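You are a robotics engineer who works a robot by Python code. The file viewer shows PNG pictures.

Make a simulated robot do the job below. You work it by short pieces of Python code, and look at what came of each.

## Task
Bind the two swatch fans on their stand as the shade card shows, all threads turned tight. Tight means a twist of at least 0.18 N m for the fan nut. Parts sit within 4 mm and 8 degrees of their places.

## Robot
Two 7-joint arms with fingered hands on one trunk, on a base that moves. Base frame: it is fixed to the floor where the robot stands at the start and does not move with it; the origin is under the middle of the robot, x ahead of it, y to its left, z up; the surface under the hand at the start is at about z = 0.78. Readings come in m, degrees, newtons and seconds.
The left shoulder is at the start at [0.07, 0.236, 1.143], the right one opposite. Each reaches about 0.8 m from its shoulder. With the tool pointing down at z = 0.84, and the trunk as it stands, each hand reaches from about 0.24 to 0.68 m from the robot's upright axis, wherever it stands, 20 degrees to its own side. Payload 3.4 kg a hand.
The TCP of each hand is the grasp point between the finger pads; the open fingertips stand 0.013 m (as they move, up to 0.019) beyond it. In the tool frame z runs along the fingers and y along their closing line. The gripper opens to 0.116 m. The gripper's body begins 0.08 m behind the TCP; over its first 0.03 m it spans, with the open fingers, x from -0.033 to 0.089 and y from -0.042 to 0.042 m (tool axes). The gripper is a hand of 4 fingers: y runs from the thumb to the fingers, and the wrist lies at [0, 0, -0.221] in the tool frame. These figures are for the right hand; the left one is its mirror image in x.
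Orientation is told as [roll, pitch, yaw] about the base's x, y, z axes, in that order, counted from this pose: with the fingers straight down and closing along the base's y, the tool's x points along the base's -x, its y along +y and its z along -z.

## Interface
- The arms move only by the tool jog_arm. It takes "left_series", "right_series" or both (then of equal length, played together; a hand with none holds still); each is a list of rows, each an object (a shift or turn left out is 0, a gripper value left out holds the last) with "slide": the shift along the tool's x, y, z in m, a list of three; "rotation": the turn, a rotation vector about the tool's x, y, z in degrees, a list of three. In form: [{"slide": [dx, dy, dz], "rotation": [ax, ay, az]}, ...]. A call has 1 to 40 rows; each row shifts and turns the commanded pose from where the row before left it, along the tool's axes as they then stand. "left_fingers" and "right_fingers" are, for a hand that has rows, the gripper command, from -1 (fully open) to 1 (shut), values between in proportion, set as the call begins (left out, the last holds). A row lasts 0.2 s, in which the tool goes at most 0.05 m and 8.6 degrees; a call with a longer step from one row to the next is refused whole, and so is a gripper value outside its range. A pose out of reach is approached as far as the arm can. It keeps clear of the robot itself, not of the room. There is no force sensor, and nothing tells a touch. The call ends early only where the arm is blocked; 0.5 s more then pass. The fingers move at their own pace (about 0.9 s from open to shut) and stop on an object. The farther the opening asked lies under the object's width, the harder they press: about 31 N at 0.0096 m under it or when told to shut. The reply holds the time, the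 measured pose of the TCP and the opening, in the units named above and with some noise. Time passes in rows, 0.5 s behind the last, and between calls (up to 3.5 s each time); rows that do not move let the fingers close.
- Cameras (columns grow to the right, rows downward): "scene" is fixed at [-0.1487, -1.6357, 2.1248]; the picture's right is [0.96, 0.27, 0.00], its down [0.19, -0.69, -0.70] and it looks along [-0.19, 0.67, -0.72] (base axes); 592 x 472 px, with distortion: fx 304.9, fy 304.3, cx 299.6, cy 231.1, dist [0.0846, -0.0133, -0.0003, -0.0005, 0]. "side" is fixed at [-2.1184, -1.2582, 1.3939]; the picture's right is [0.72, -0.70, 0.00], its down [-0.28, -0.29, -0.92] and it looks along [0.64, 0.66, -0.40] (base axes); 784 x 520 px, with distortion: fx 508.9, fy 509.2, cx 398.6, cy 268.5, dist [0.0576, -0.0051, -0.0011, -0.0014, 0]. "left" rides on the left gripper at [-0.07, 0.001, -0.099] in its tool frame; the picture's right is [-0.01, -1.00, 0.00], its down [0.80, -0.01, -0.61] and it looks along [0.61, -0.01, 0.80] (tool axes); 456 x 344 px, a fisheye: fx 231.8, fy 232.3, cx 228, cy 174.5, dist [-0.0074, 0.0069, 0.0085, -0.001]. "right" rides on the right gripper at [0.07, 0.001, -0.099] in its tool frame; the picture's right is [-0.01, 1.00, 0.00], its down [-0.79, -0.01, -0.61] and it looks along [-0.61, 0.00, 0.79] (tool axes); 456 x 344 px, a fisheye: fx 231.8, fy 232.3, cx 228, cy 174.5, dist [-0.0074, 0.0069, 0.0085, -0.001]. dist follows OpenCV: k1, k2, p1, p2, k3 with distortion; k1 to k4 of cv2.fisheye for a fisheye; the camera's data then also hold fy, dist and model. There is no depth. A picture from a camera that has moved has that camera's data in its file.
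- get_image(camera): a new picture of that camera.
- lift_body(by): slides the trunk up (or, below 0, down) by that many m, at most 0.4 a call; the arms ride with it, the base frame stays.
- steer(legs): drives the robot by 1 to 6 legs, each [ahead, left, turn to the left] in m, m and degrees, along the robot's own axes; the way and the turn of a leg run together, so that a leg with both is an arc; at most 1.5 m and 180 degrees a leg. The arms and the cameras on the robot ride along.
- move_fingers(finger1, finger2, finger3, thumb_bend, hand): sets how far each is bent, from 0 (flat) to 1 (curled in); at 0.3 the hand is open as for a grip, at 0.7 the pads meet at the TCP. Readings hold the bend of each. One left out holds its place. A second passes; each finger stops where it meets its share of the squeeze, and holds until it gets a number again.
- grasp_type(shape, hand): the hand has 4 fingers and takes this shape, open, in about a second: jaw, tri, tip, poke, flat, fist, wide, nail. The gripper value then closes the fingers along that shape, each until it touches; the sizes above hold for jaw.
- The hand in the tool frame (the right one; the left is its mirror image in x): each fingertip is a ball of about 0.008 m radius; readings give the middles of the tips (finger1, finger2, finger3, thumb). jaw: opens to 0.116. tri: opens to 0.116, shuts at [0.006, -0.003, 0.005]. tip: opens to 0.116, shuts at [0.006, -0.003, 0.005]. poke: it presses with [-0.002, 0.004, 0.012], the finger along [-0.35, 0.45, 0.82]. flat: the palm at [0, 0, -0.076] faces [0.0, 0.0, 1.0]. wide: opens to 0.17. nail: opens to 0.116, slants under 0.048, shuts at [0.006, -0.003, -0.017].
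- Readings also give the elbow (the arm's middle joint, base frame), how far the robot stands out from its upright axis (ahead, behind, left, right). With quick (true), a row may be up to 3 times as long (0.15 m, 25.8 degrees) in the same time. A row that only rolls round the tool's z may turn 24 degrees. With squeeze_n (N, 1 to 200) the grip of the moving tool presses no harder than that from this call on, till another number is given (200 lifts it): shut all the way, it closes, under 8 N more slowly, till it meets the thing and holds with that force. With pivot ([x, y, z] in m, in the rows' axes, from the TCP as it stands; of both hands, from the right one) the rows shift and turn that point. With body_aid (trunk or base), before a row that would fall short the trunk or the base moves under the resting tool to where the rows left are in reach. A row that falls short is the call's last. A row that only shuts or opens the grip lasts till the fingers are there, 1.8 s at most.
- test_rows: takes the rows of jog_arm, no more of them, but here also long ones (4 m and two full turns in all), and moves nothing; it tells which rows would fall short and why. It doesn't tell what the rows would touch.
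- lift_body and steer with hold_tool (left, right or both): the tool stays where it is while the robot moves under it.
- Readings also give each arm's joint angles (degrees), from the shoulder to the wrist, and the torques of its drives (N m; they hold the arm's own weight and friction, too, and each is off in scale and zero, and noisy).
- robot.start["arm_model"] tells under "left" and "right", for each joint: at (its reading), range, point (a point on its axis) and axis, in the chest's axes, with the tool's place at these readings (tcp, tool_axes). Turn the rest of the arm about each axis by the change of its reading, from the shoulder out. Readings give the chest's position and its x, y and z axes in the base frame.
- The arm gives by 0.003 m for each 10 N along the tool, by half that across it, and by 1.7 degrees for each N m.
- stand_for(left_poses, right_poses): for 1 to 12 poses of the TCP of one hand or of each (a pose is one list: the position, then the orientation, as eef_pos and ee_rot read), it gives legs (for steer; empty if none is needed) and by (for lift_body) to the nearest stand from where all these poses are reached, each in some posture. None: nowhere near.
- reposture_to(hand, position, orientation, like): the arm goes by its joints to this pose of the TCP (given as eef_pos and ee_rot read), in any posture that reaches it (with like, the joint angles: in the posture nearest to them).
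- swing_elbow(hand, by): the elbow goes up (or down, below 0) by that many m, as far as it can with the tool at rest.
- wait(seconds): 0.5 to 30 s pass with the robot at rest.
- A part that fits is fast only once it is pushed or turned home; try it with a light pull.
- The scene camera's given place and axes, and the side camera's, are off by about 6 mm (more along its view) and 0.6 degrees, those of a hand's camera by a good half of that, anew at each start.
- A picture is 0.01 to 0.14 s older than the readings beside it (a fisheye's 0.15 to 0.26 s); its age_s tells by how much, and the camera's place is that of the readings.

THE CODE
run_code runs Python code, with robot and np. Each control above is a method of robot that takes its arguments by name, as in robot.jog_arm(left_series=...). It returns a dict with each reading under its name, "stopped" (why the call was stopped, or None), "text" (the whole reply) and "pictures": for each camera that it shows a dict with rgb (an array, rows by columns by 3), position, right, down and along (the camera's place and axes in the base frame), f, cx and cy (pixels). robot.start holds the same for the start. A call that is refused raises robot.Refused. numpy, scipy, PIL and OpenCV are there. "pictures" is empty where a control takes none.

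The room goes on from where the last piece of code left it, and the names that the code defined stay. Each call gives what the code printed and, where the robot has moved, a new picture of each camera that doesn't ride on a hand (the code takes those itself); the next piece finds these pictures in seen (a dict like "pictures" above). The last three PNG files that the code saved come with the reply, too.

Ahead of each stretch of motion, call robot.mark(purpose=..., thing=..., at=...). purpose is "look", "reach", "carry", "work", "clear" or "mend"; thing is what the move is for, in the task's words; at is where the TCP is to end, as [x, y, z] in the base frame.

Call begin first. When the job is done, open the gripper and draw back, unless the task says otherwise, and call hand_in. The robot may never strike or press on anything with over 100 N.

Request:
begin()

```text
The code runs in /workdir/runs/start0.
t: 0.0
left_eef_pos: [0.5639, 0.1561, 1.0434]
left_ee_rot: [0.0, 0.1, -0.1]
left_gripper_width: 0.116
left_shape: jaw
left_bend: [0.3, 0.3, 0.3, 0.3]
left_fingertips: [[-0.0188, 0.0657, 0.005], [0.0192, 0.0663, 0.005], [0.019, -0.0662, 0.0047], [-0.0182, -0.0657, 0.0051]]
left_joint angles: [93.2, 25.3, -71.3, 67.6, -95.2, 109.5, -48.1]
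left_joint torques: [10.73, -1.46, 6.28, -0.75, -0.02, -0.21, 0.05]
left_elbow: [0.3289, 0.3283, 1.1684]
right_eef_pos: [0.3957, -0.202, 1.1059]
right_ee_rot: [0.0, 0.2, -0.1]
right_gripper_width: 0.1157
right_shape: jaw
right_bend: [0.3, 0.3, 0.3, 0.3]
right_fingertips: [[0.0192, 0.0656, 0.0048], [-0.0193, 0.0664, 0.005], [-0.0186, -0.066, 0.0052], [0.0194, -0.0661, 0.0046]]
right_joint angles: [100.8, 51.9, -68.0, 111.6, -71.2, 115.2, 155.2]
right_joint torques: [8.95, -0.59, 5.54, -1.35, 0.06, -0.07, -0.05]
right_elbow: [0.2536, -0.4366, 1.1899]
trunk travel left (down, up): [-0.65, 0.29]
robot x, y, heading: [0.002, 0.0022, 0.2]
stands out: [0.66, 0.263, 0.402, 0.507]
chest position: [0.0039, -0.0005, 1.1434]
chest axes: [[1.0, 0.0, -0.0031], [0.0, 1.0, 0.0004], [0.0031, -0.0004, 1.0]]
at 0 s; pictures: scene, side
```

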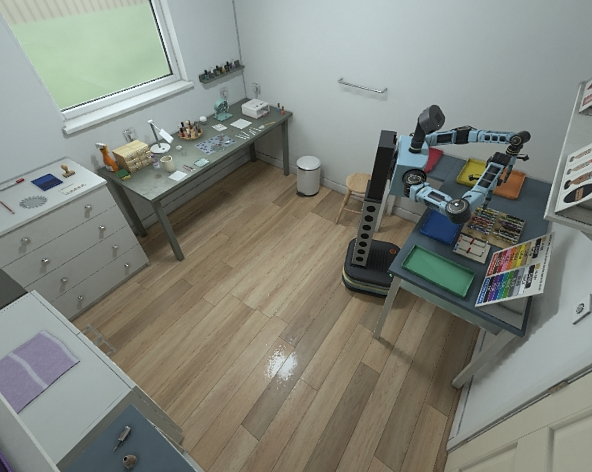

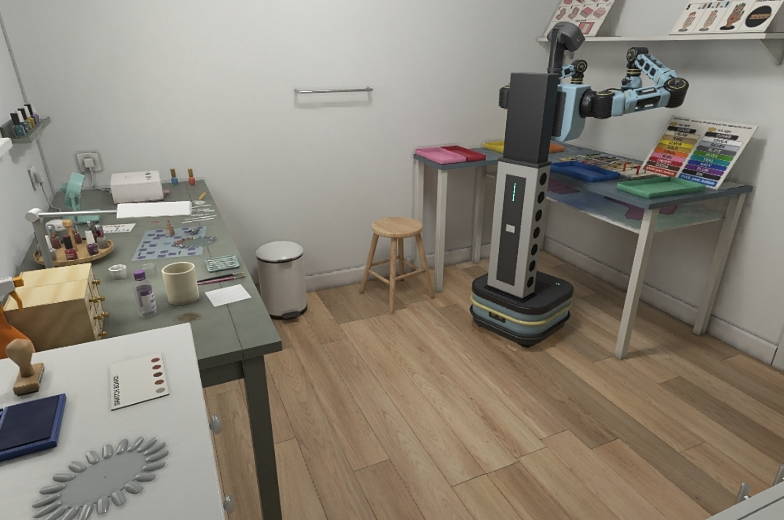

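```python
from PIL import Image
import cv2, json
def save(p,name,s=1):
    im=Image.fromarray(p['rgb'] if isinstance(p,dict) else p)
    if s!=1: im=im.resize((int(im.width*s),int(im.height*s)),Image.LANCZOS)
    im.save(name)
L=robot.get_image(camera='left'); R=robot.get_image(camera='right')
print(L.keys()); print(L['text'])
print({k:v for k,v in L['pictures']['left'].items() if k!='rgb'})
save(L['pictures']['left'],'l.png',2.5); save(R['pictures']['right'],'r.png',2.5)
print(robot.start.keys())
print(robot.start['arm_model'])
p=robot.start['pictures']['scene']['rgb']
save(p[130:340,380:580],'s.png',5)
```

```text
dict_keys(['stopped', 'text', 'taken', 'pictures'])
taken
{'position': array([0.6352, 0.1577, 1.142 ]), 'right': array([ 9.7e-03, -1.0e+00, -3.0e-04]), 'down': array([-0.7956, -0.008 ,  0.6058]), 'along': array([-0.6058, -0.0056, -0.7956]), 'f': 231.8, 'cx': 228.0, 'cy': 174.5, 'fy': 232.3, 'dist': array([-0.0074,  0.0069,  0.0085, -0.001 ]), 'model': 'fisheye', 'age_s': 0.21}
dict_keys(['stopped', 'text', 't', 'left_eef_pos', 'left_ee_rot', 'left_gripper_width', 'left_shape', 'left_bend', 'left_fingertips', 'left_joint angles', 'left_joint torques', 'left_elbow', 'right_eef_pos', 'right_ee_rot', 'right_gripper_width', 'right_shape', 'right_bend', 'right_fingertips', 'right_joint angles', 'right_joint torques', 'right_elbow', 'trunk travel left (down, up)', 'robot x, y, heading', 'stands out', 'chest position', 'chest axes', 'pictures', 'arm_model'])
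{'left': {'at': [93.19, 25.28, -71.34, 67.63, -95.18, 109.51, -48.08], 'range': [[-66.0, 170.0], [-23.0, 147.0], [-147.0, 147.0], [2.0, 144.0], [-164.0, 164.0], [-115.0, 115.0], [-172.0, 172.0]], 'point': [[0.0665, 0.1696, 0.0002], [0.0665, 0.2365, 0.0002], [0.1405, 0.2716, 0.0046], [0.3244, 0.3288, 0.0246], [0.4121, 0.2883, 0.055], [0.5564, 0.1583, 0.1247], [0.5567, 0.1583, 0.0697]], 'axis': [[0.0, -1.0, 0.0004], [-0.0588, 0.0004, 0.9983], [-0.9027, -0.427, -0.053], [0.1921, -0.2896, -0.9377], [-0.6996, 0.6296, -0.3378], [0.6681, 0.7441, 0.0033], [-0.0052, 0.0002, 1.0]], 'slides': [False, False, False, False, False, False, False], 'tcp': [0.5576, 0.1583, -0.0967], 'tool_axes': [[-1.0, -0.0001, -0.0052], [-0.0001, 1.0, -0.0002], [0.0052, -0.0002, -1.0]]}, 'right': {'at': [100.85, 51.88, -68.03, 111.58, -71.17, 115.19, 155.23], 'range': [[-66.0, 170.0], [-23.0, 147.0], [-147.0, 147.0], [2.0, 144.0], [-164.0, 164.0], [-115.0, 115.0], [-172.0, 172.0]], 'point': [[0.0665, -0.1688, 0.0004], [0.0665, -0.2357, 0.0004], [0.1162, -0.3002, 0.0101], [0.2507, -0.4344, 0.0473], [0.3102, -0.3695, 0.0973], [0.3879, -0.1999, 0.1855], [0.3882, -0.1999, 0.1305]], 'axis': [[0.0, -1.0, 0.0004], [0.1913, -0.0004, -0.9815], [0.6059, -0.7867, 0.1184], [-0.4662, -0.2306, 0.8541], [0.3766, 0.8219, 0.4275], [-0.9082, 0.4186, -0.0048], [0.0052, -0.0001, -1.0]], 'slides': [False, False, False, False, False, False, False], 'tcp': [0.389, -0.1999, -0.0359], 'tool_axes': [[-1.0, -0.0005, -0.0052], [-0.0005, 1.0, -0.0002], [0.0052, -0.0001, -1.0]]}}
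at 0 s; pictures: l.png, r.png, s.png
```

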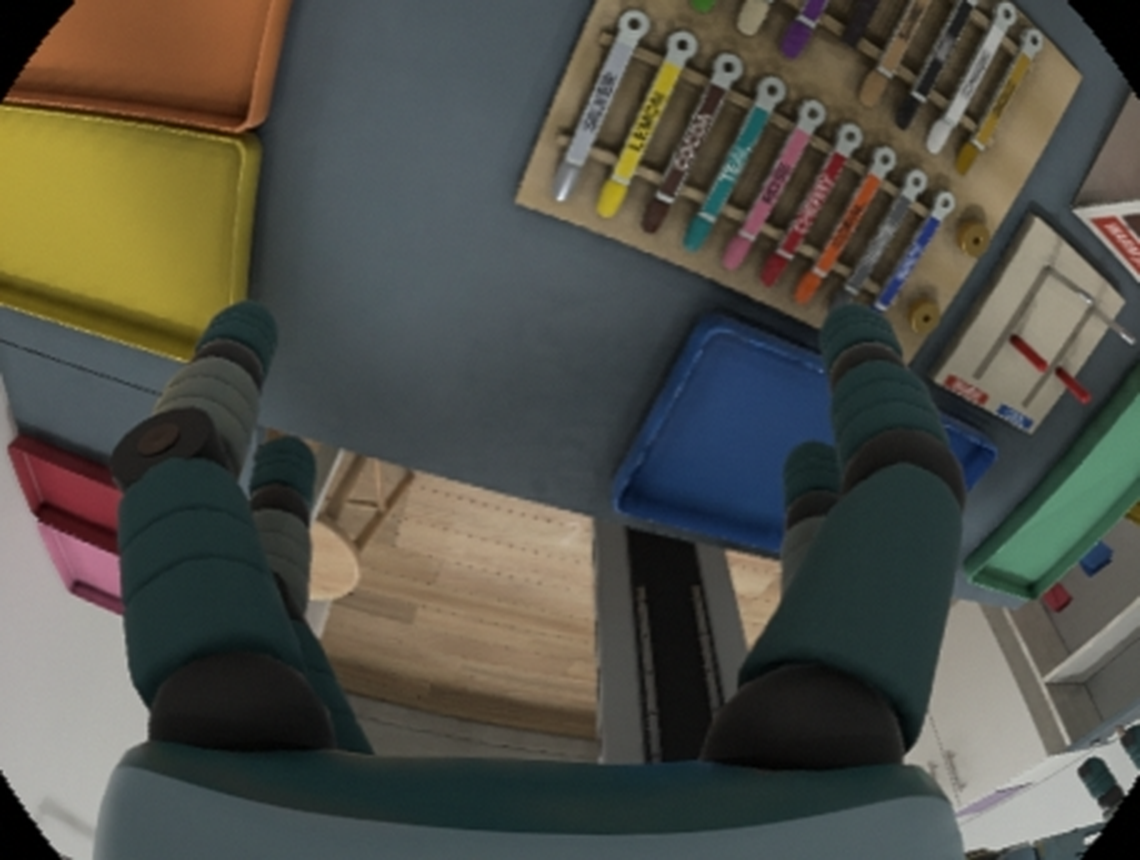

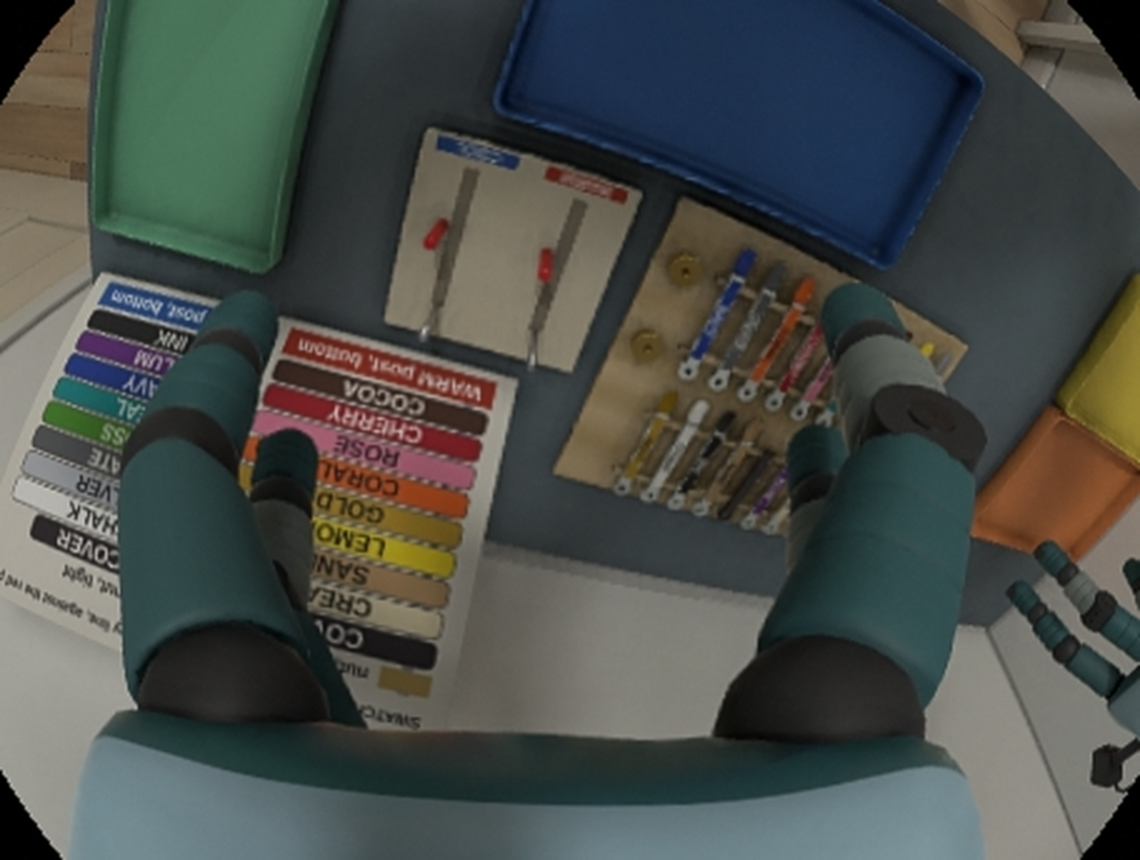

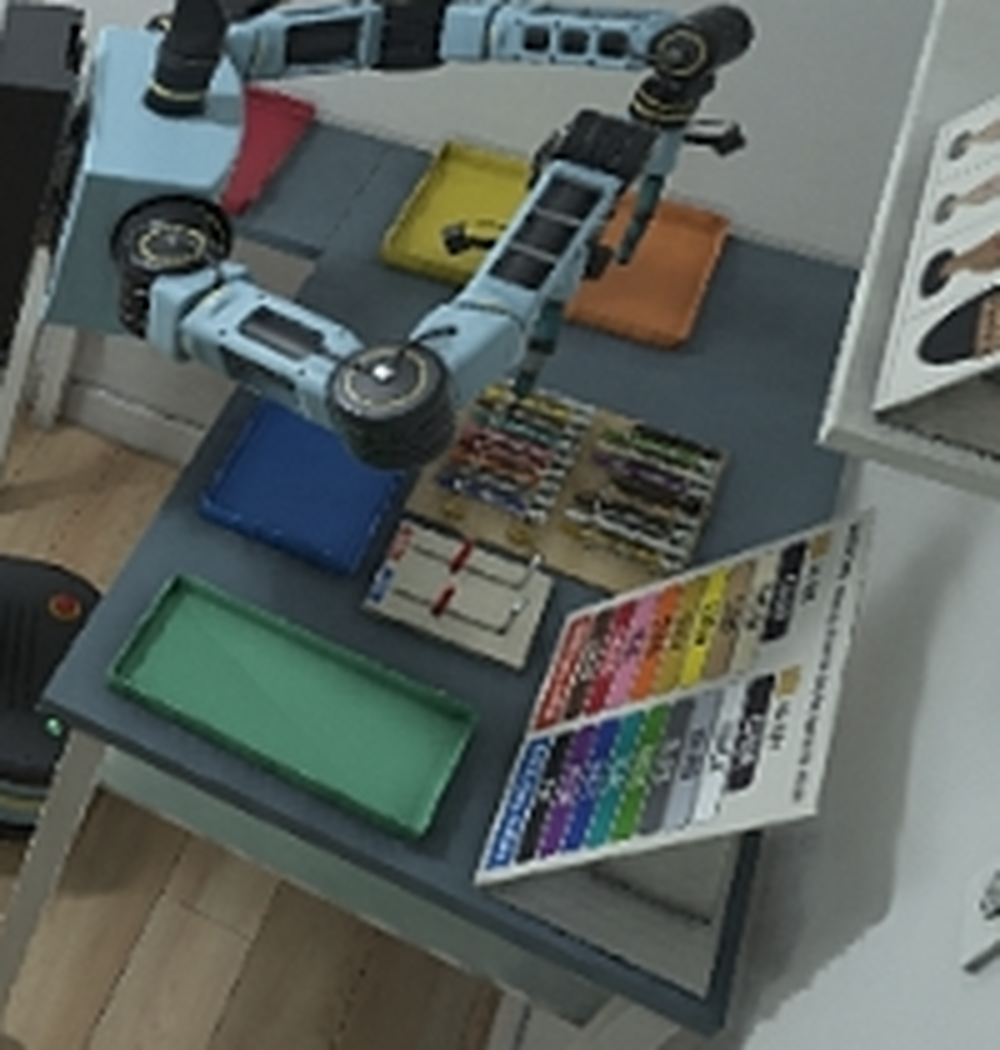

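```python
p=robot.start['pictures']['side']['rgb']
save(p[105:200,630:770],'s.png',8)
r=R['pictures']['right']['rgb']
save(np.ascontiguousarray(r[100:310,0:230][::-1,::-1]),'r.png',5)
l=L['pictures']['left']['rgb']
save(np.ascontiguousarray(l[0:190,190:456]),'l.png',5)
```

```text
at 0 s; pictures: s.png, r.png, l.png
```

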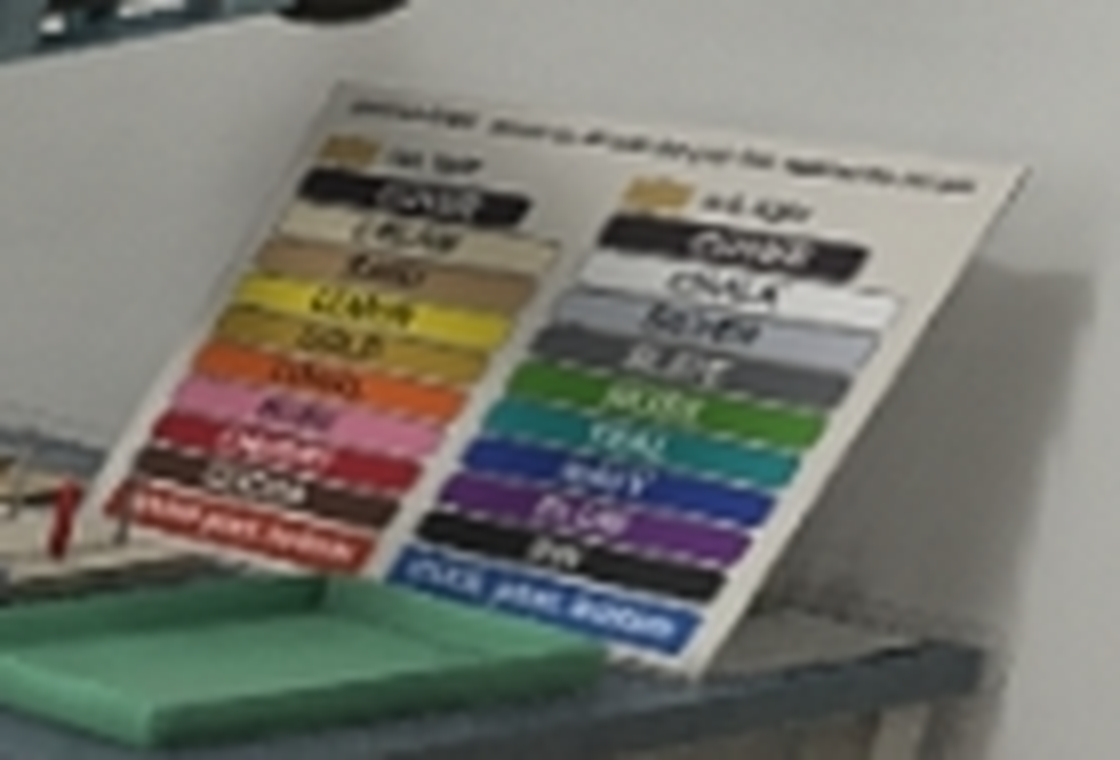

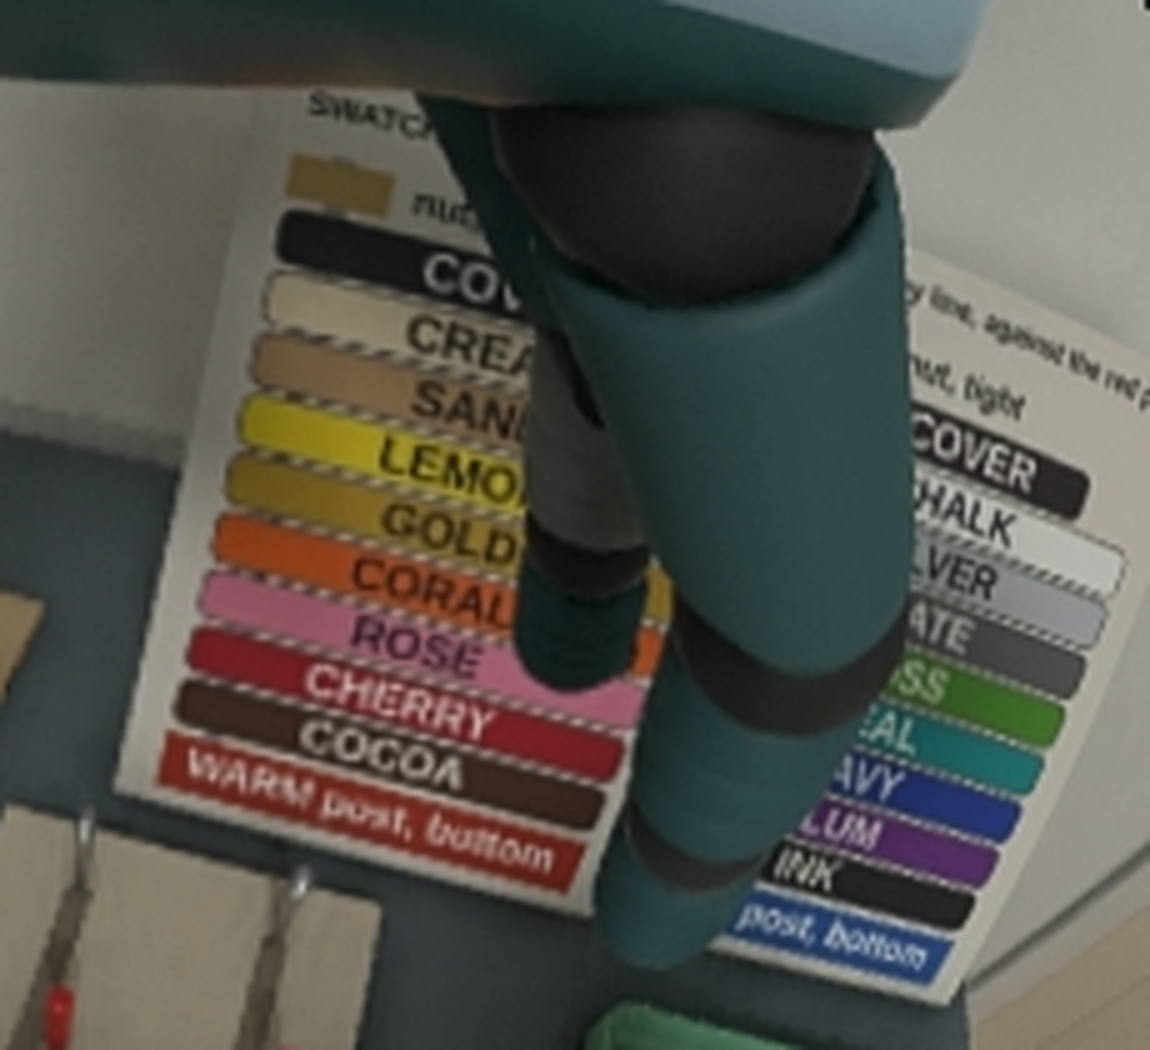

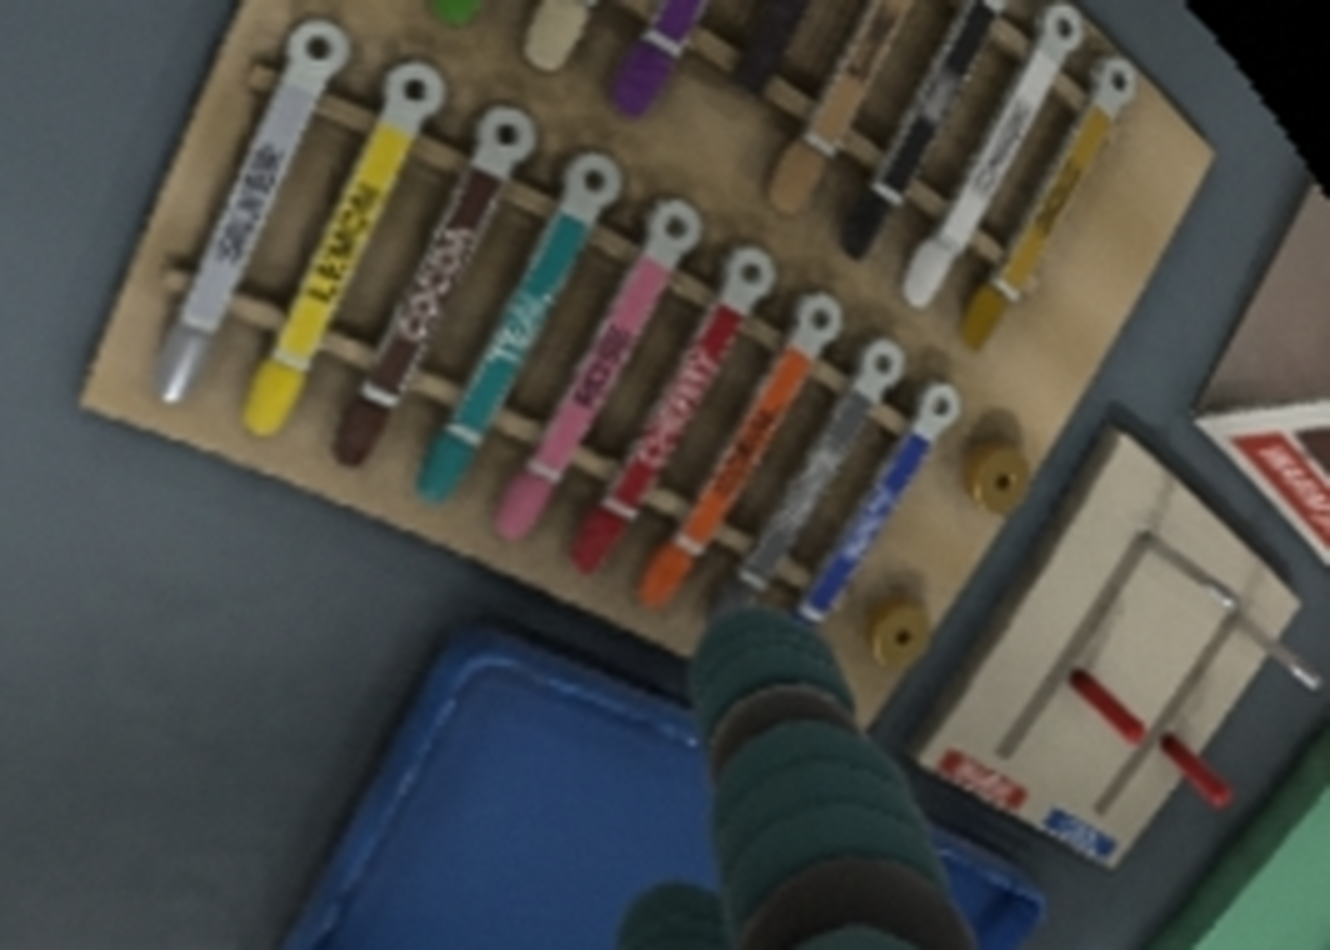

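```python
from scipy.spatial.transform import Rotation as Rot
from scipy.optimize import least_squares
np.set_printoptions(precision=4,suppress=True,linewidth=160)
def camR(c): 
    M=np.array([c['right'],c['down'],c['along']],float).T
    u,s,vt=np.linalg.svd(M); return u@vt
def proj(c,P):
    P=np.asarray(P,float); sh=P.shape[:-1]
    X=(P.reshape(-1,3)-c['position'])@camR(c)
    d=np.asarray(c['dist'],float)
    if c.get('model')=='fisheye':
        r=np.hypot(X[:,0],X[:,1]); th=np.arctan2(r,X[:,2])
        td=th*(1+d[0]*th**2+d[1]*th**4+d[2]*th**6+d[3]*th**8)
        s=td/np.maximum(r,1e-12); x=X[:,0]*s; y=X[:,1]*s
    else:
        a=X[:,0]/X[:,2]; b=X[:,1]/X[:,2]; r2=a*a+b*b
        k=1+d[0]*r2+d[1]*r2**2+d[4]*r2**3
        x=a*k+2*d[2]*a*b+d[3]*(r2+2*a*a); y=b*k+d[2]*(r2+2*b*b)+2*d[3]*a*b
    return np.stack([c['f']*x+c['cx'],c['fy']*y+c['cy']],-1).reshape(*sh,2)
def ray(c,uv):
    uv=np.asarray(uv,float); d=np.asarray(c['dist'],float)
    x=(uv[0]-c['cx'])/c['f']; y=(uv[1]-c['cy'])/c['fy']
    if c.get('model')=='fisheye':
        td=np.hypot(x,y); th=td
        for _ in range(20): th=td/(1+d[0]*th**2+d[1]*th**4+d[2]*th**6+d[3]*th**8)
        v=np.array([x/td*np.sin(th),y/td*np.sin(th),np.cos(th)])
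    else:
        q=cv2.undistortPoints(np.array([[[x,y]]]),np.eye(3),d)[0,0]; v=np.array([q[0],q[1],1]); v/=np.linalg.norm(v)
    return camR(c)@v
def onz(c,uv,z):
    v=ray(c,uv); return c['position']+v*(z-c['position'][2])/v[2]
def tri(obs):
    A=np.zeros((3,3)); b=np.zeros(3)
    for c,uv in obs:
        v=ray(c,uv); M=np.eye(3)-np.outer(v,v); A+=M; b+=M@c['position']
    P=np.linalg.solve(A,b)
    return P,[np.round(proj(c,P)-uv,1) for c,uv in obs]
def ortho(c,z,x0,x1,y0,y1,res=0.0004,grid=0.05):
    xs=np.arange(x1,x0,-res); ys=np.arange(y1,y0,-res)
    X,Y=np.meshgrid(xs,ys,indexing='ij')
    uv=proj(c,np.stack([X,Y,np.full_like(X,z)],-1)).astype(np.float32)
    im=cv2.remap(c['rgb'],uv[...,0],uv[...,1],cv2.INTER_CUBIC)
    if grid:
        for x in np.arange(np.ceil(x0/grid)*grid,x1,grid):
            r=int(round((x1-x)/res)); cv2.line(im,(0,r),(12,r),(255,255,0),1); cv2.putText(im,'%.2f'%x,(14,r+4),0,0.4,(255,255,0),1)
        for y in np.arange(np.ceil(y0/grid)*grid,y1,grid):
            r=int(round((y1-y)/res)); cv2.line(im,(r,0),(r,12),(255,255,0),1); cv2.putText(im,'%.2f'%y,(r-15,24),0,0.4,(255,255,0),1)
    return im
cl0=L['pictures']['left']; cr0=R['pictures']['right']
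def L5(x,y): return ((x+.5)/5-.5+190,(y+.5)/5-.5)
def S25(x,y): return ((x+.5)/2.5-.5,(y+.5)/2.5-.5)
for n,a,b in [('navy eye',(939,404),(689,370)),('slate eye',(882,364),(719,379)),('coral eye',(820,317),(748,391)),('gold eye',(1117,80),(622,486)),('nutA',(1002,481),(646,346)),('nutB',(903,637),(684,268)),
  ('postW top',(1226,601),(532,364)),('postC top',(1314,684),(425,336)),('board corner',(1213,152),(555,471)),('stand c1',(1118,428),(572,373)),('stand c2',(1300,603),(385,321)),('stand c3',(917,757),(643,193)),('stand c4',(1113,870),(429,128)),('board c',(82,404),(967,347)),('pinW top',(1138,735),(545,276)),('pinC top',(1225,797),(430,244))]:
    print(n,*tri([(cl0,L5(*a)),(cr0,S25(*b))]))
save(ortho(cl0,0.80,0.25,0.70,-0.35,0.25,0.0005),'l.png')
save(ortho(cr0,0.80,0.25,0.70,-0.35,0.25,0.0005),'r.png')
```

```text
navy eye [ 0.5729 -0.1028  0.7869] [array([ 0.1, -0.1]), array([ 0.1, -0.1])]
slate eye [ 0.5824 -0.0753  0.7861] [array([-0.,  0.]), array([-0.,  0.])]
coral eye [ 0.5942 -0.0471  0.7865] [array([-0.1,  0. ]), array([-0.,  0.])]
gold eye [ 0.7049 -0.1545  0.7863] [array([-0.5,  0.3]), array([-0.2,  0.4])]
nutA [ 0.5497 -0.1408  0.7874] [array([ 0.3, -0.2]), array([ 0.2, -0.3])]
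nutB [ 0.4814 -0.115   0.7869] [array([ 0.3, -0.2]), array([ 0.2, -0.2])]
postW top [ 0.5363 -0.2299  0.8384] [array([ 0.4, -0.2]), array([ 0.3, -0.4])]
postC top [ 0.51   -0.3055  0.8423] [array([ 0., -0.]), array([ 0., -0.])]
board corner [ 0.6955 -0.2198  0.775 ] [array([-0.7,  0.4]), array([-0.3,  0.6])]
stand c1 [ 0.5795 -0.201   0.7795] [array([ 0.5, -0.2]), array([ 0.3, -0.4])]
stand c2 [ 0.5247 -0.3553  0.7836] [array([-0.1,  0. ]), array([-0.1,  0.1])]
stand c3 [ 0.4247 -0.1482  0.78  ] [array([ 0.3, -0.2]), array([ 0.2, -0.3])]
stand c4 [ 0.3708 -0.3004  0.7848] [array([ 0.1, -0.1]), array([ 0.1, -0.2])]
board c [0.5449 0.1903 0.7722] [array([ 1.2, -1.3]), array([ 0.9, -0.5])]
pinW top [ 0.4714 -0.2187  0.8304] [array([ 0.4, -0.2]), array([ 0.3, -0.5])]
pinC top [ 0.4453 -0.2962  0.8305] [array([ 0.2, -0.1]), array([ 0.2, -0.2])]
at 0 s; pictures: l.png, r.png
```

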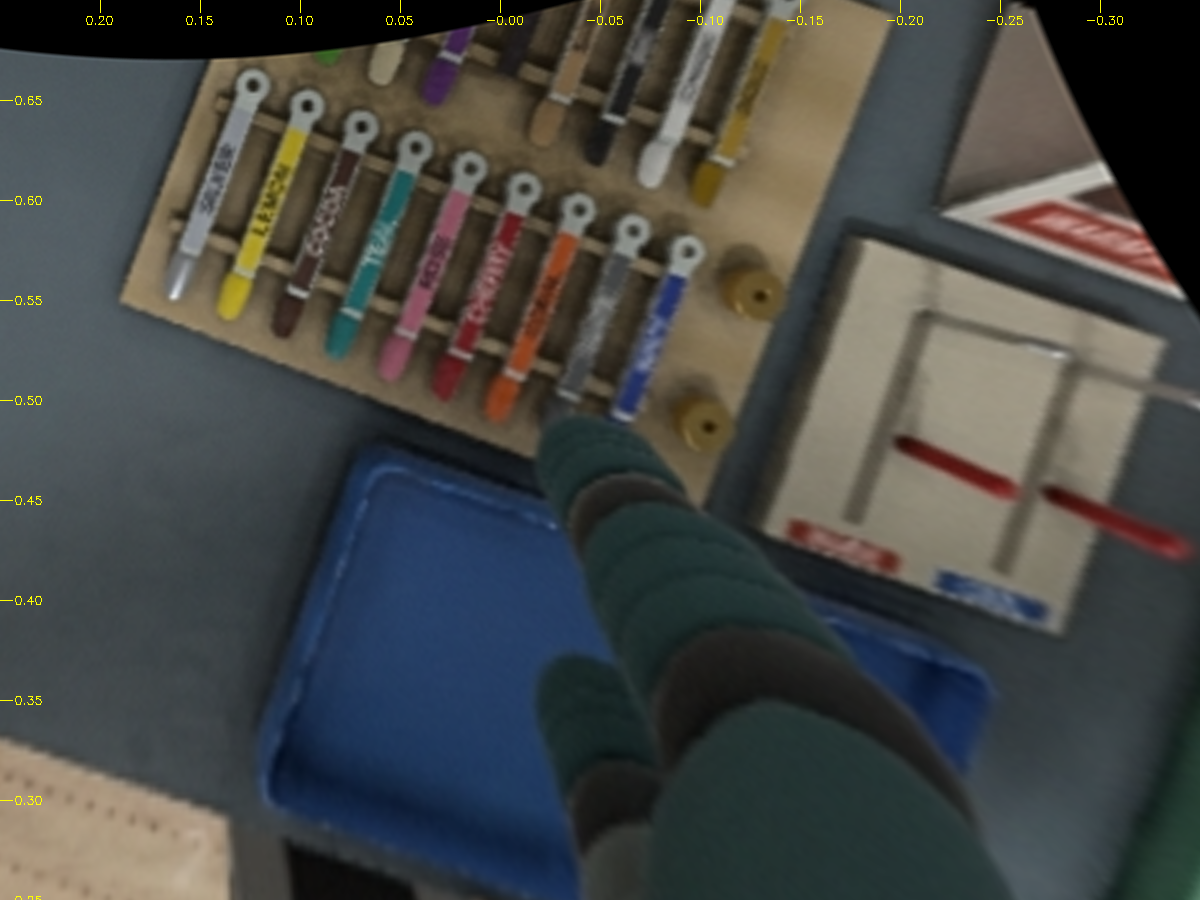

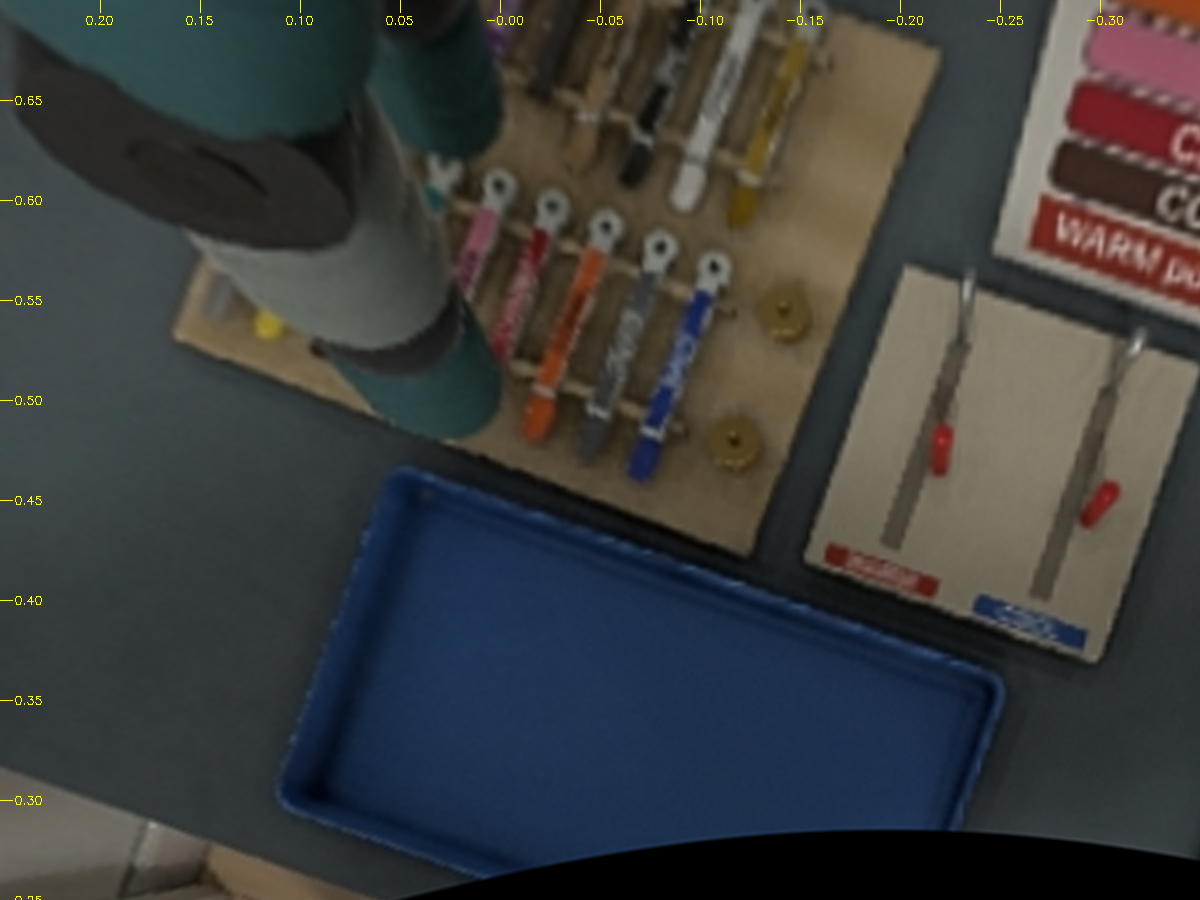

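```python
cs0=robot.start['pictures']['scene']; cd0=robot.start['pictures']['side']
print({k:v for k,v in cs0.items() if k!='rgb'})
def crop(x,y,s,x0,y0): return ((x+.5)/s-.5+x0,(y+.5)/s-.5+y0)
TH=np.radians(-19.5)
def uv_(P): 
    P=np.asarray(P); return np.array([P[0]*np.cos(TH)+P[1]*np.sin(TH),-P[0]*np.sin(TH)+P[1]*np.cos(TH),P[2]])
def xy_(U):
    U=np.asarray(U); return np.array([U[0]*np.cos(TH)-U[1]*np.sin(TH),U[0]*np.sin(TH)+U[1]*np.cos(TH),U[2]])
for n,a,b in [('TL',(340,82),(872,510)),('TR',(1032,165),(815,815)),('BR',(700,680),(478,882))]:
    P,e=tri([(cd0,crop(*a,8,630,105)),(cs0,crop(*b,5,380,130))]); print(n,P,uv_(P),e)
P,e=tri([(cl0,L5(1197,418)),(cr0,S25(517,378))]); print('BL?',P,uv_(P),e)
for n,a in [('table near right corner',(45,700)),('inner corner',(318,262)),('far right',(722,1005))]:
    P=onz(cs0,crop(*a,5,380,130),0.77); print(n,P,uv_(P))
P=onz(cl0,S25(270,430),0.77); print(uv_(P)); P=onz(cl0,S25(600,517),0.77); print(uv_(P))
save(cd0['rgb'][20:380,400:784],'s.png',3)
save(cs0['rgb'][60:400,300:592],'r.png',3.5)
for h,ps in [('left',[xy_([0.65,0.335,0.79]),xy_([0.515,-0.118,0.79]),xy_([0.583,-0.118,0.83]),xy_([0.51,0.335,0.79]),xy_([0.65,0.09,0.79])])]:
    r=robot.stand_for(left_poses=[list(map(float,p))+[0,0,-19.5] for p in ps]); print(r['text'])
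    r=robot.stand_for(right_poses=[list(map(float,p))+[0,0,160.5] for p in ps]); print(r['text'])
```

```text
{'position': array([-0.1487, -1.6357,  2.1248]), 'right': array([0.9624, 0.2715, 0.    ]), 'down': array([ 0.1948, -0.6905, -0.6967]), 'along': array([-0.1891,  0.6705, -0.7174]), 'f': 304.9, 'cx': 299.6, 'cy': 231.1, 'fy': 304.3, 'dist': array([ 0.0846, -0.0133, -0.0003, -0.0005,  0.    ]), 'model': 'radial', 'age_s': 0.09}
TL [ 0.7145 -0.3075  1.0552] [ 0.7762 -0.0514  1.0552] [array([0.8, 1. ]), array([ 0.1, -1.4])]
TR [ 0.5828 -0.6975  1.0554] [ 0.7822 -0.4629  1.0554] [array([0.6, 0.6]), array([ 0. , -0.9])]
BR [ 0.4489 -0.6429  0.7931] [ 0.6377 -0.4562  0.7931] [array([0.4, 0.4]), array([ 0. , -0.5])]
BL? [ 0.5904 -0.2503  0.7728] [ 0.6401 -0.0389  0.7728] [array([-0.5,  0.3]), array([-0.3,  0.5])]
table near right corner [ 0.0434 -0.5206  0.77  ] [ 0.2147 -0.4763  0.77  ]
inner corner [0.3533 0.3844 0.77  ] [0.2047 0.4803 0.77  ]
far right [ 0.648  -0.7008  0.77  ] [ 0.8448 -0.4443  0.77  ]
[0.1964 0.5151 0.77  ]
[0.2035 0.2074 0.77  ]
legs: [[0.15, -0.15, 0.0], [0.0, 0.0, -15.0]]
by: 0.0
legs: [[0.225, 0.225, 0.0]]
by: 0.0
at 0 s; pictures: scene, side, s.png, r.png
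```

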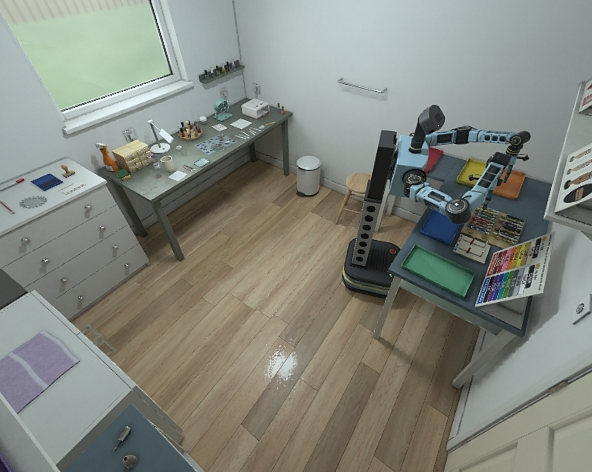

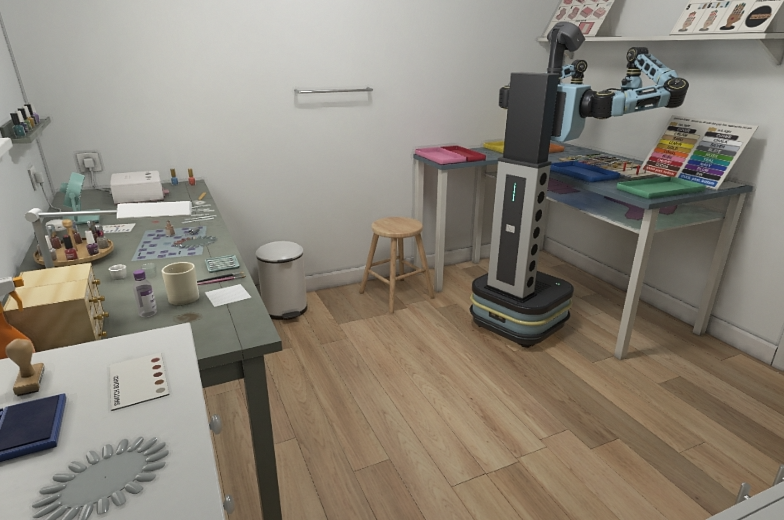

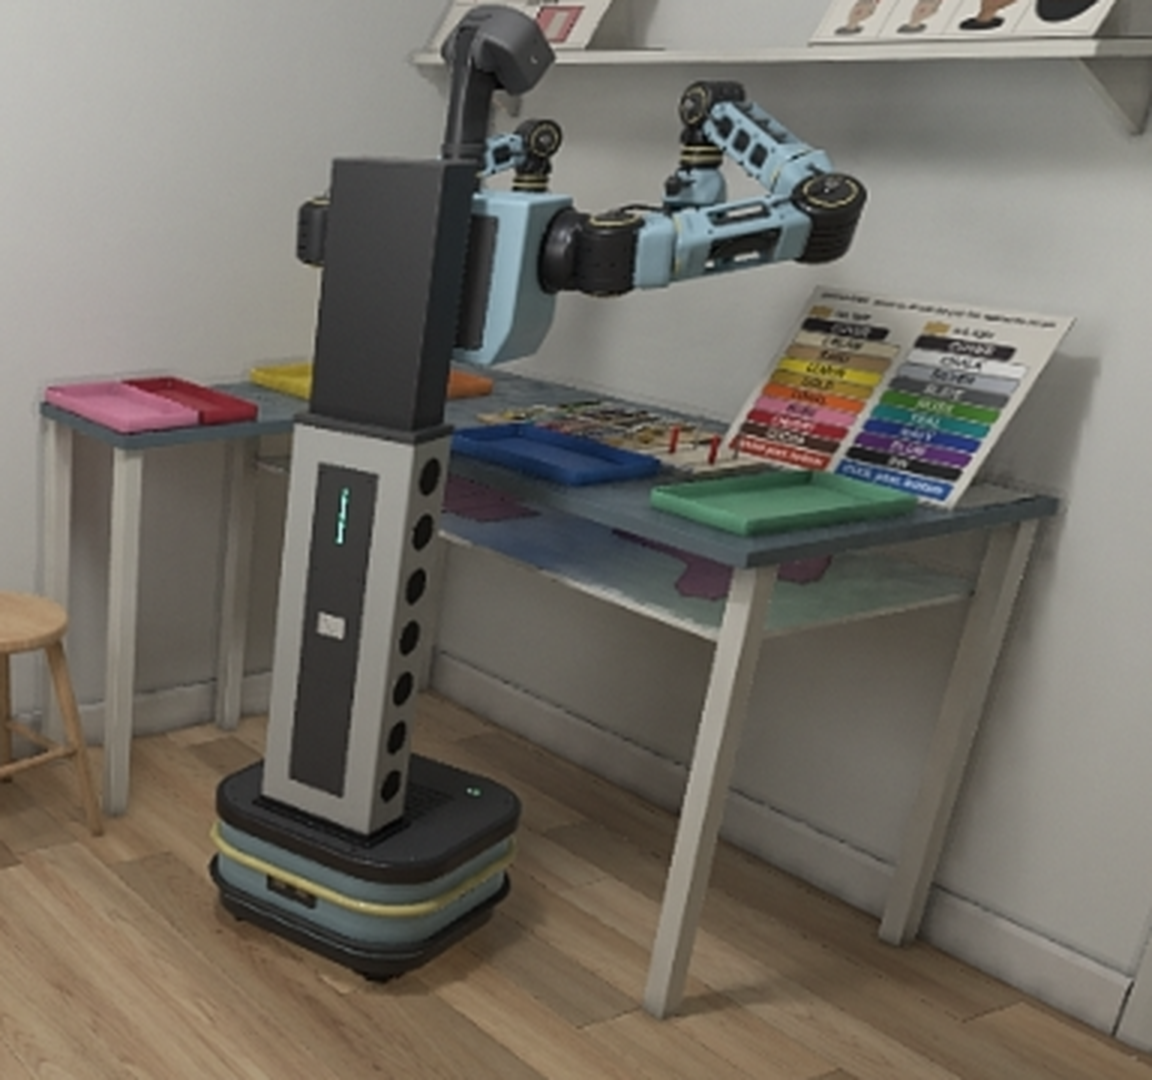

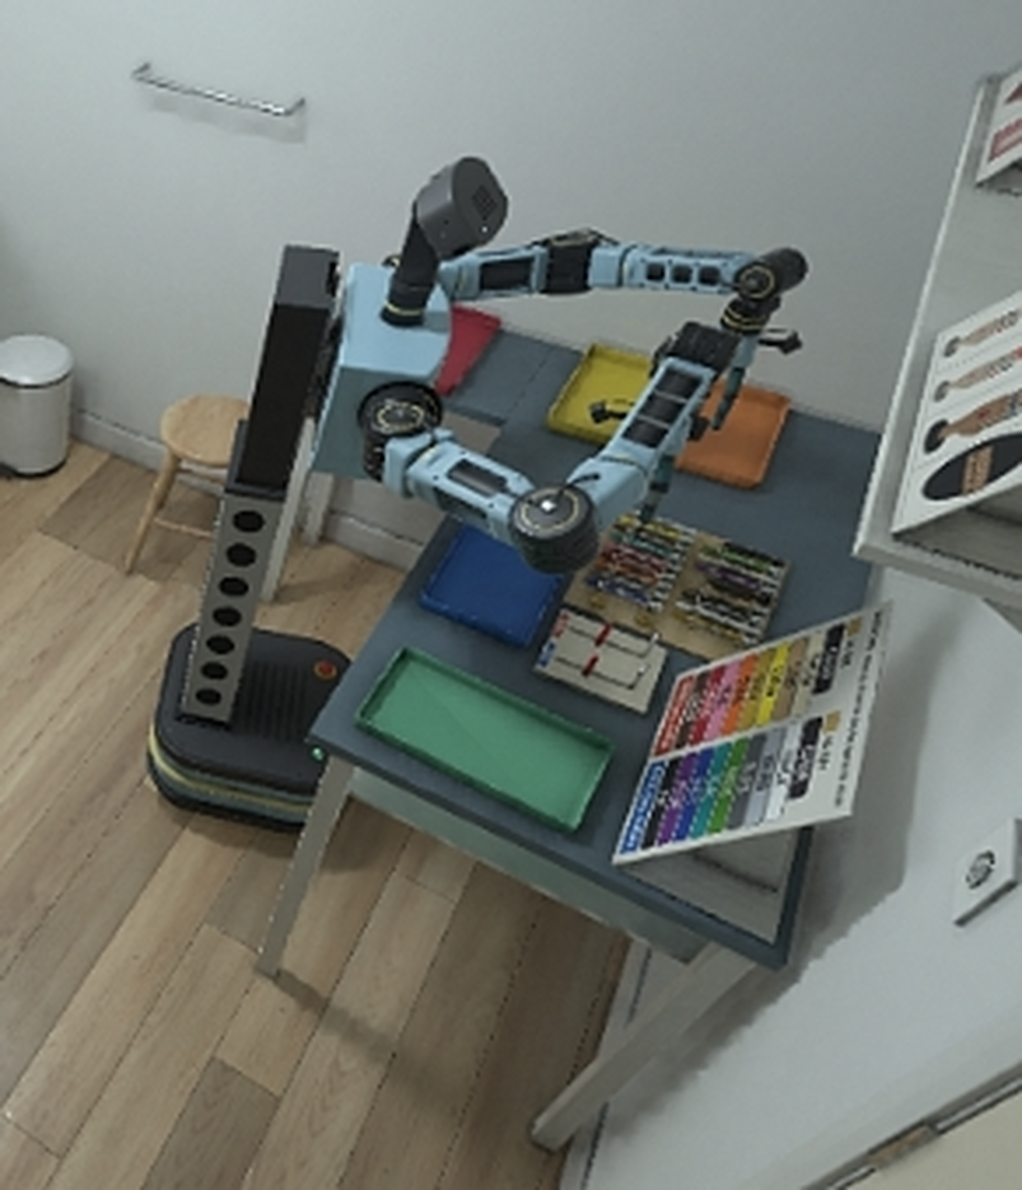

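```python
ims=[robot.get_image(camera='left')['pictures']['left'] for _ in range(6)]
for c in ims: print(c['position'],c['along'],c['age_s'])
print(np.std(np.array([c['rgb'] for c in ims],float),axis=0).mean())
# shelf front edge
for px in [(600,38),(700,37),(770,35)]:
    v=ray(cd0,px); o=uv_(cd0['position']); w=uv_(v)
    for u in (0.68,0.72): print(px,o+w*(u-o[0])/w[0])
v=ray(cs0,crop(822,440,5,380,130)); o=uv_(cs0['position']); w=uv_(v)
for z in (1.4,1.45,1.5): print(o+w*(z-o[2])/w[2])
print(xy_([0.13,-0.06,0]))
```

```text
[0.6352 0.1577 1.142 ] [-0.6058 -0.0056 -0.7956] 0.21
[0.6352 0.1577 1.142 ] [-0.6058 -0.0056 -0.7956] 0.21
[0.6352 0.1577 1.142 ] [-0.6058 -0.0056 -0.7956] 0.21
[0.6352 0.1577 1.142 ] [-0.6058 -0.0056 -0.7956] 0.21
[0.6352 0.1577 1.142 ] [-0.6058 -0.0056 -0.7956] 0.21
[0.6352 0.1577 1.142 ] [-0.6058 -0.0056 -0.7956] 0.21
3.377741474716045
(600, 38) [0.68   0.4106 1.4102]
(600, 38) [0.72   0.4515 1.4105]
(700, 37) [ 0.68   -0.1715  1.4028]
(700, 37) [ 0.72   -0.141   1.4029]
(770, 35) [ 0.68   -0.4648  1.4021]
(770, 35) [ 0.72   -0.4395  1.4023]
[ 0.6242 -0.4992  1.4   ]
[ 0.6091 -0.5745  1.45  ]
[ 0.5941 -0.6499  1.5   ]
[ 0.1025 -0.1     0.    ]
at 0 s; pictures: none, as the robot has not moved
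```

```python
R0=np.diag([-1.,1,-1])
def RM(rpy): return Rot.from_euler('xyz',rpy,degrees=True).as_matrix()@R0
def RPY(M): return Rot.from_matrix(M@R0).as_euler('xyz',degrees=True)
DB=[]
def shot(h,st,n=5,tag=''):
    cs=[robot.get_image(camera=h)['pictures'][h] for _ in range(n)]
    c=dict(cs[-1]); c['rgb']=np.round(np.mean([k['rgb'] for k in cs],axis=0)).astype(np.uint8)
    c['hand']=h; c['tcp']=np.array(st[h+'_eef_pos']); c['R']=RM(st[h+'_ee_rot']); c['tips']=np.array(st[h+'_fingertips']); c['tag']=tag; c['id']=len(DB); c['w']=st[h+'_gripper_width']
    DB.append(c); return c
shot('left',robot.start,tag='start'); shot('right',robot.start,tag='start')
robot.mark(purpose='reach',thing='swatch rack and stand',at=[0.686,-0.141,1.043])
st=robot.steer(legs=[[0.118,-0.081,-19.5]]); print(st['text'])
a=shot('left',st,tag='drive'); b=shot('right',st,tag='drive')
save(a,'l.png',2.5); save(b,'r.png',2.5)
```

```text
t: 1.9
left_eef_pos: [0.6871, -0.14, 1.0427]
left_ee_rot: [0.0, 0.2, -19.5]
left_gripper_width: 0.116
left_shape: jaw
left_bend: [0.3, 0.3, 0.3, 0.3]
left_fingertips: [[-0.0188, 0.0657, 0.005], [0.0192, 0.0663, 0.005], [0.019, -0.0662, 0.0047], [-0.0182, -0.0657, 0.0051]]
left_joint angles: [93.2, 25.2, -71.4, 67.5, -95.2, 109.6, -48.1]
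left_joint torques: [10.79, -0.15, 6.91, -0.7, 0.1, -0.06, 0.08]
left_elbow: [0.5192, 0.1013, 1.1678]
right_eef_pos: [0.4077, -0.4214, 1.1046]
right_ee_rot: [0.1, 0.2, -19.5]
right_gripper_width: 0.1157
right_shape: jaw
right_bend: [0.3, 0.3, 0.3, 0.3]
right_fingertips: [[0.0192, 0.0656, 0.0048], [-0.0193, 0.0664, 0.005], [-0.0186, -0.066, 0.0052], [0.0194, -0.0661, 0.0046]]
right_joint angles: [100.8, 51.8, -68.0, 111.5, -71.1, 115.2, 155.2]
right_joint torques: [9.65, -0.22, 5.87, -1.03, 0.16, -0.07, -0.02]
right_elbow: [0.1961, -0.5939, 1.1877]
trunk travel left (down, up): [-0.65, 0.29]
robot x, y, heading: [0.1018, -0.1, -19.7]
stands out: [0.661, 0.263, 0.401, 0.508]
chest position: [0.1059, -0.0997, 1.144]
chest axes: [[0.9423, -0.3346, -0.0041], [0.3346, 0.9423, 0.0013], [0.0035, -0.0027, 1.0]]
at 2 s; pictures: scene, side, l.png, r.png
```

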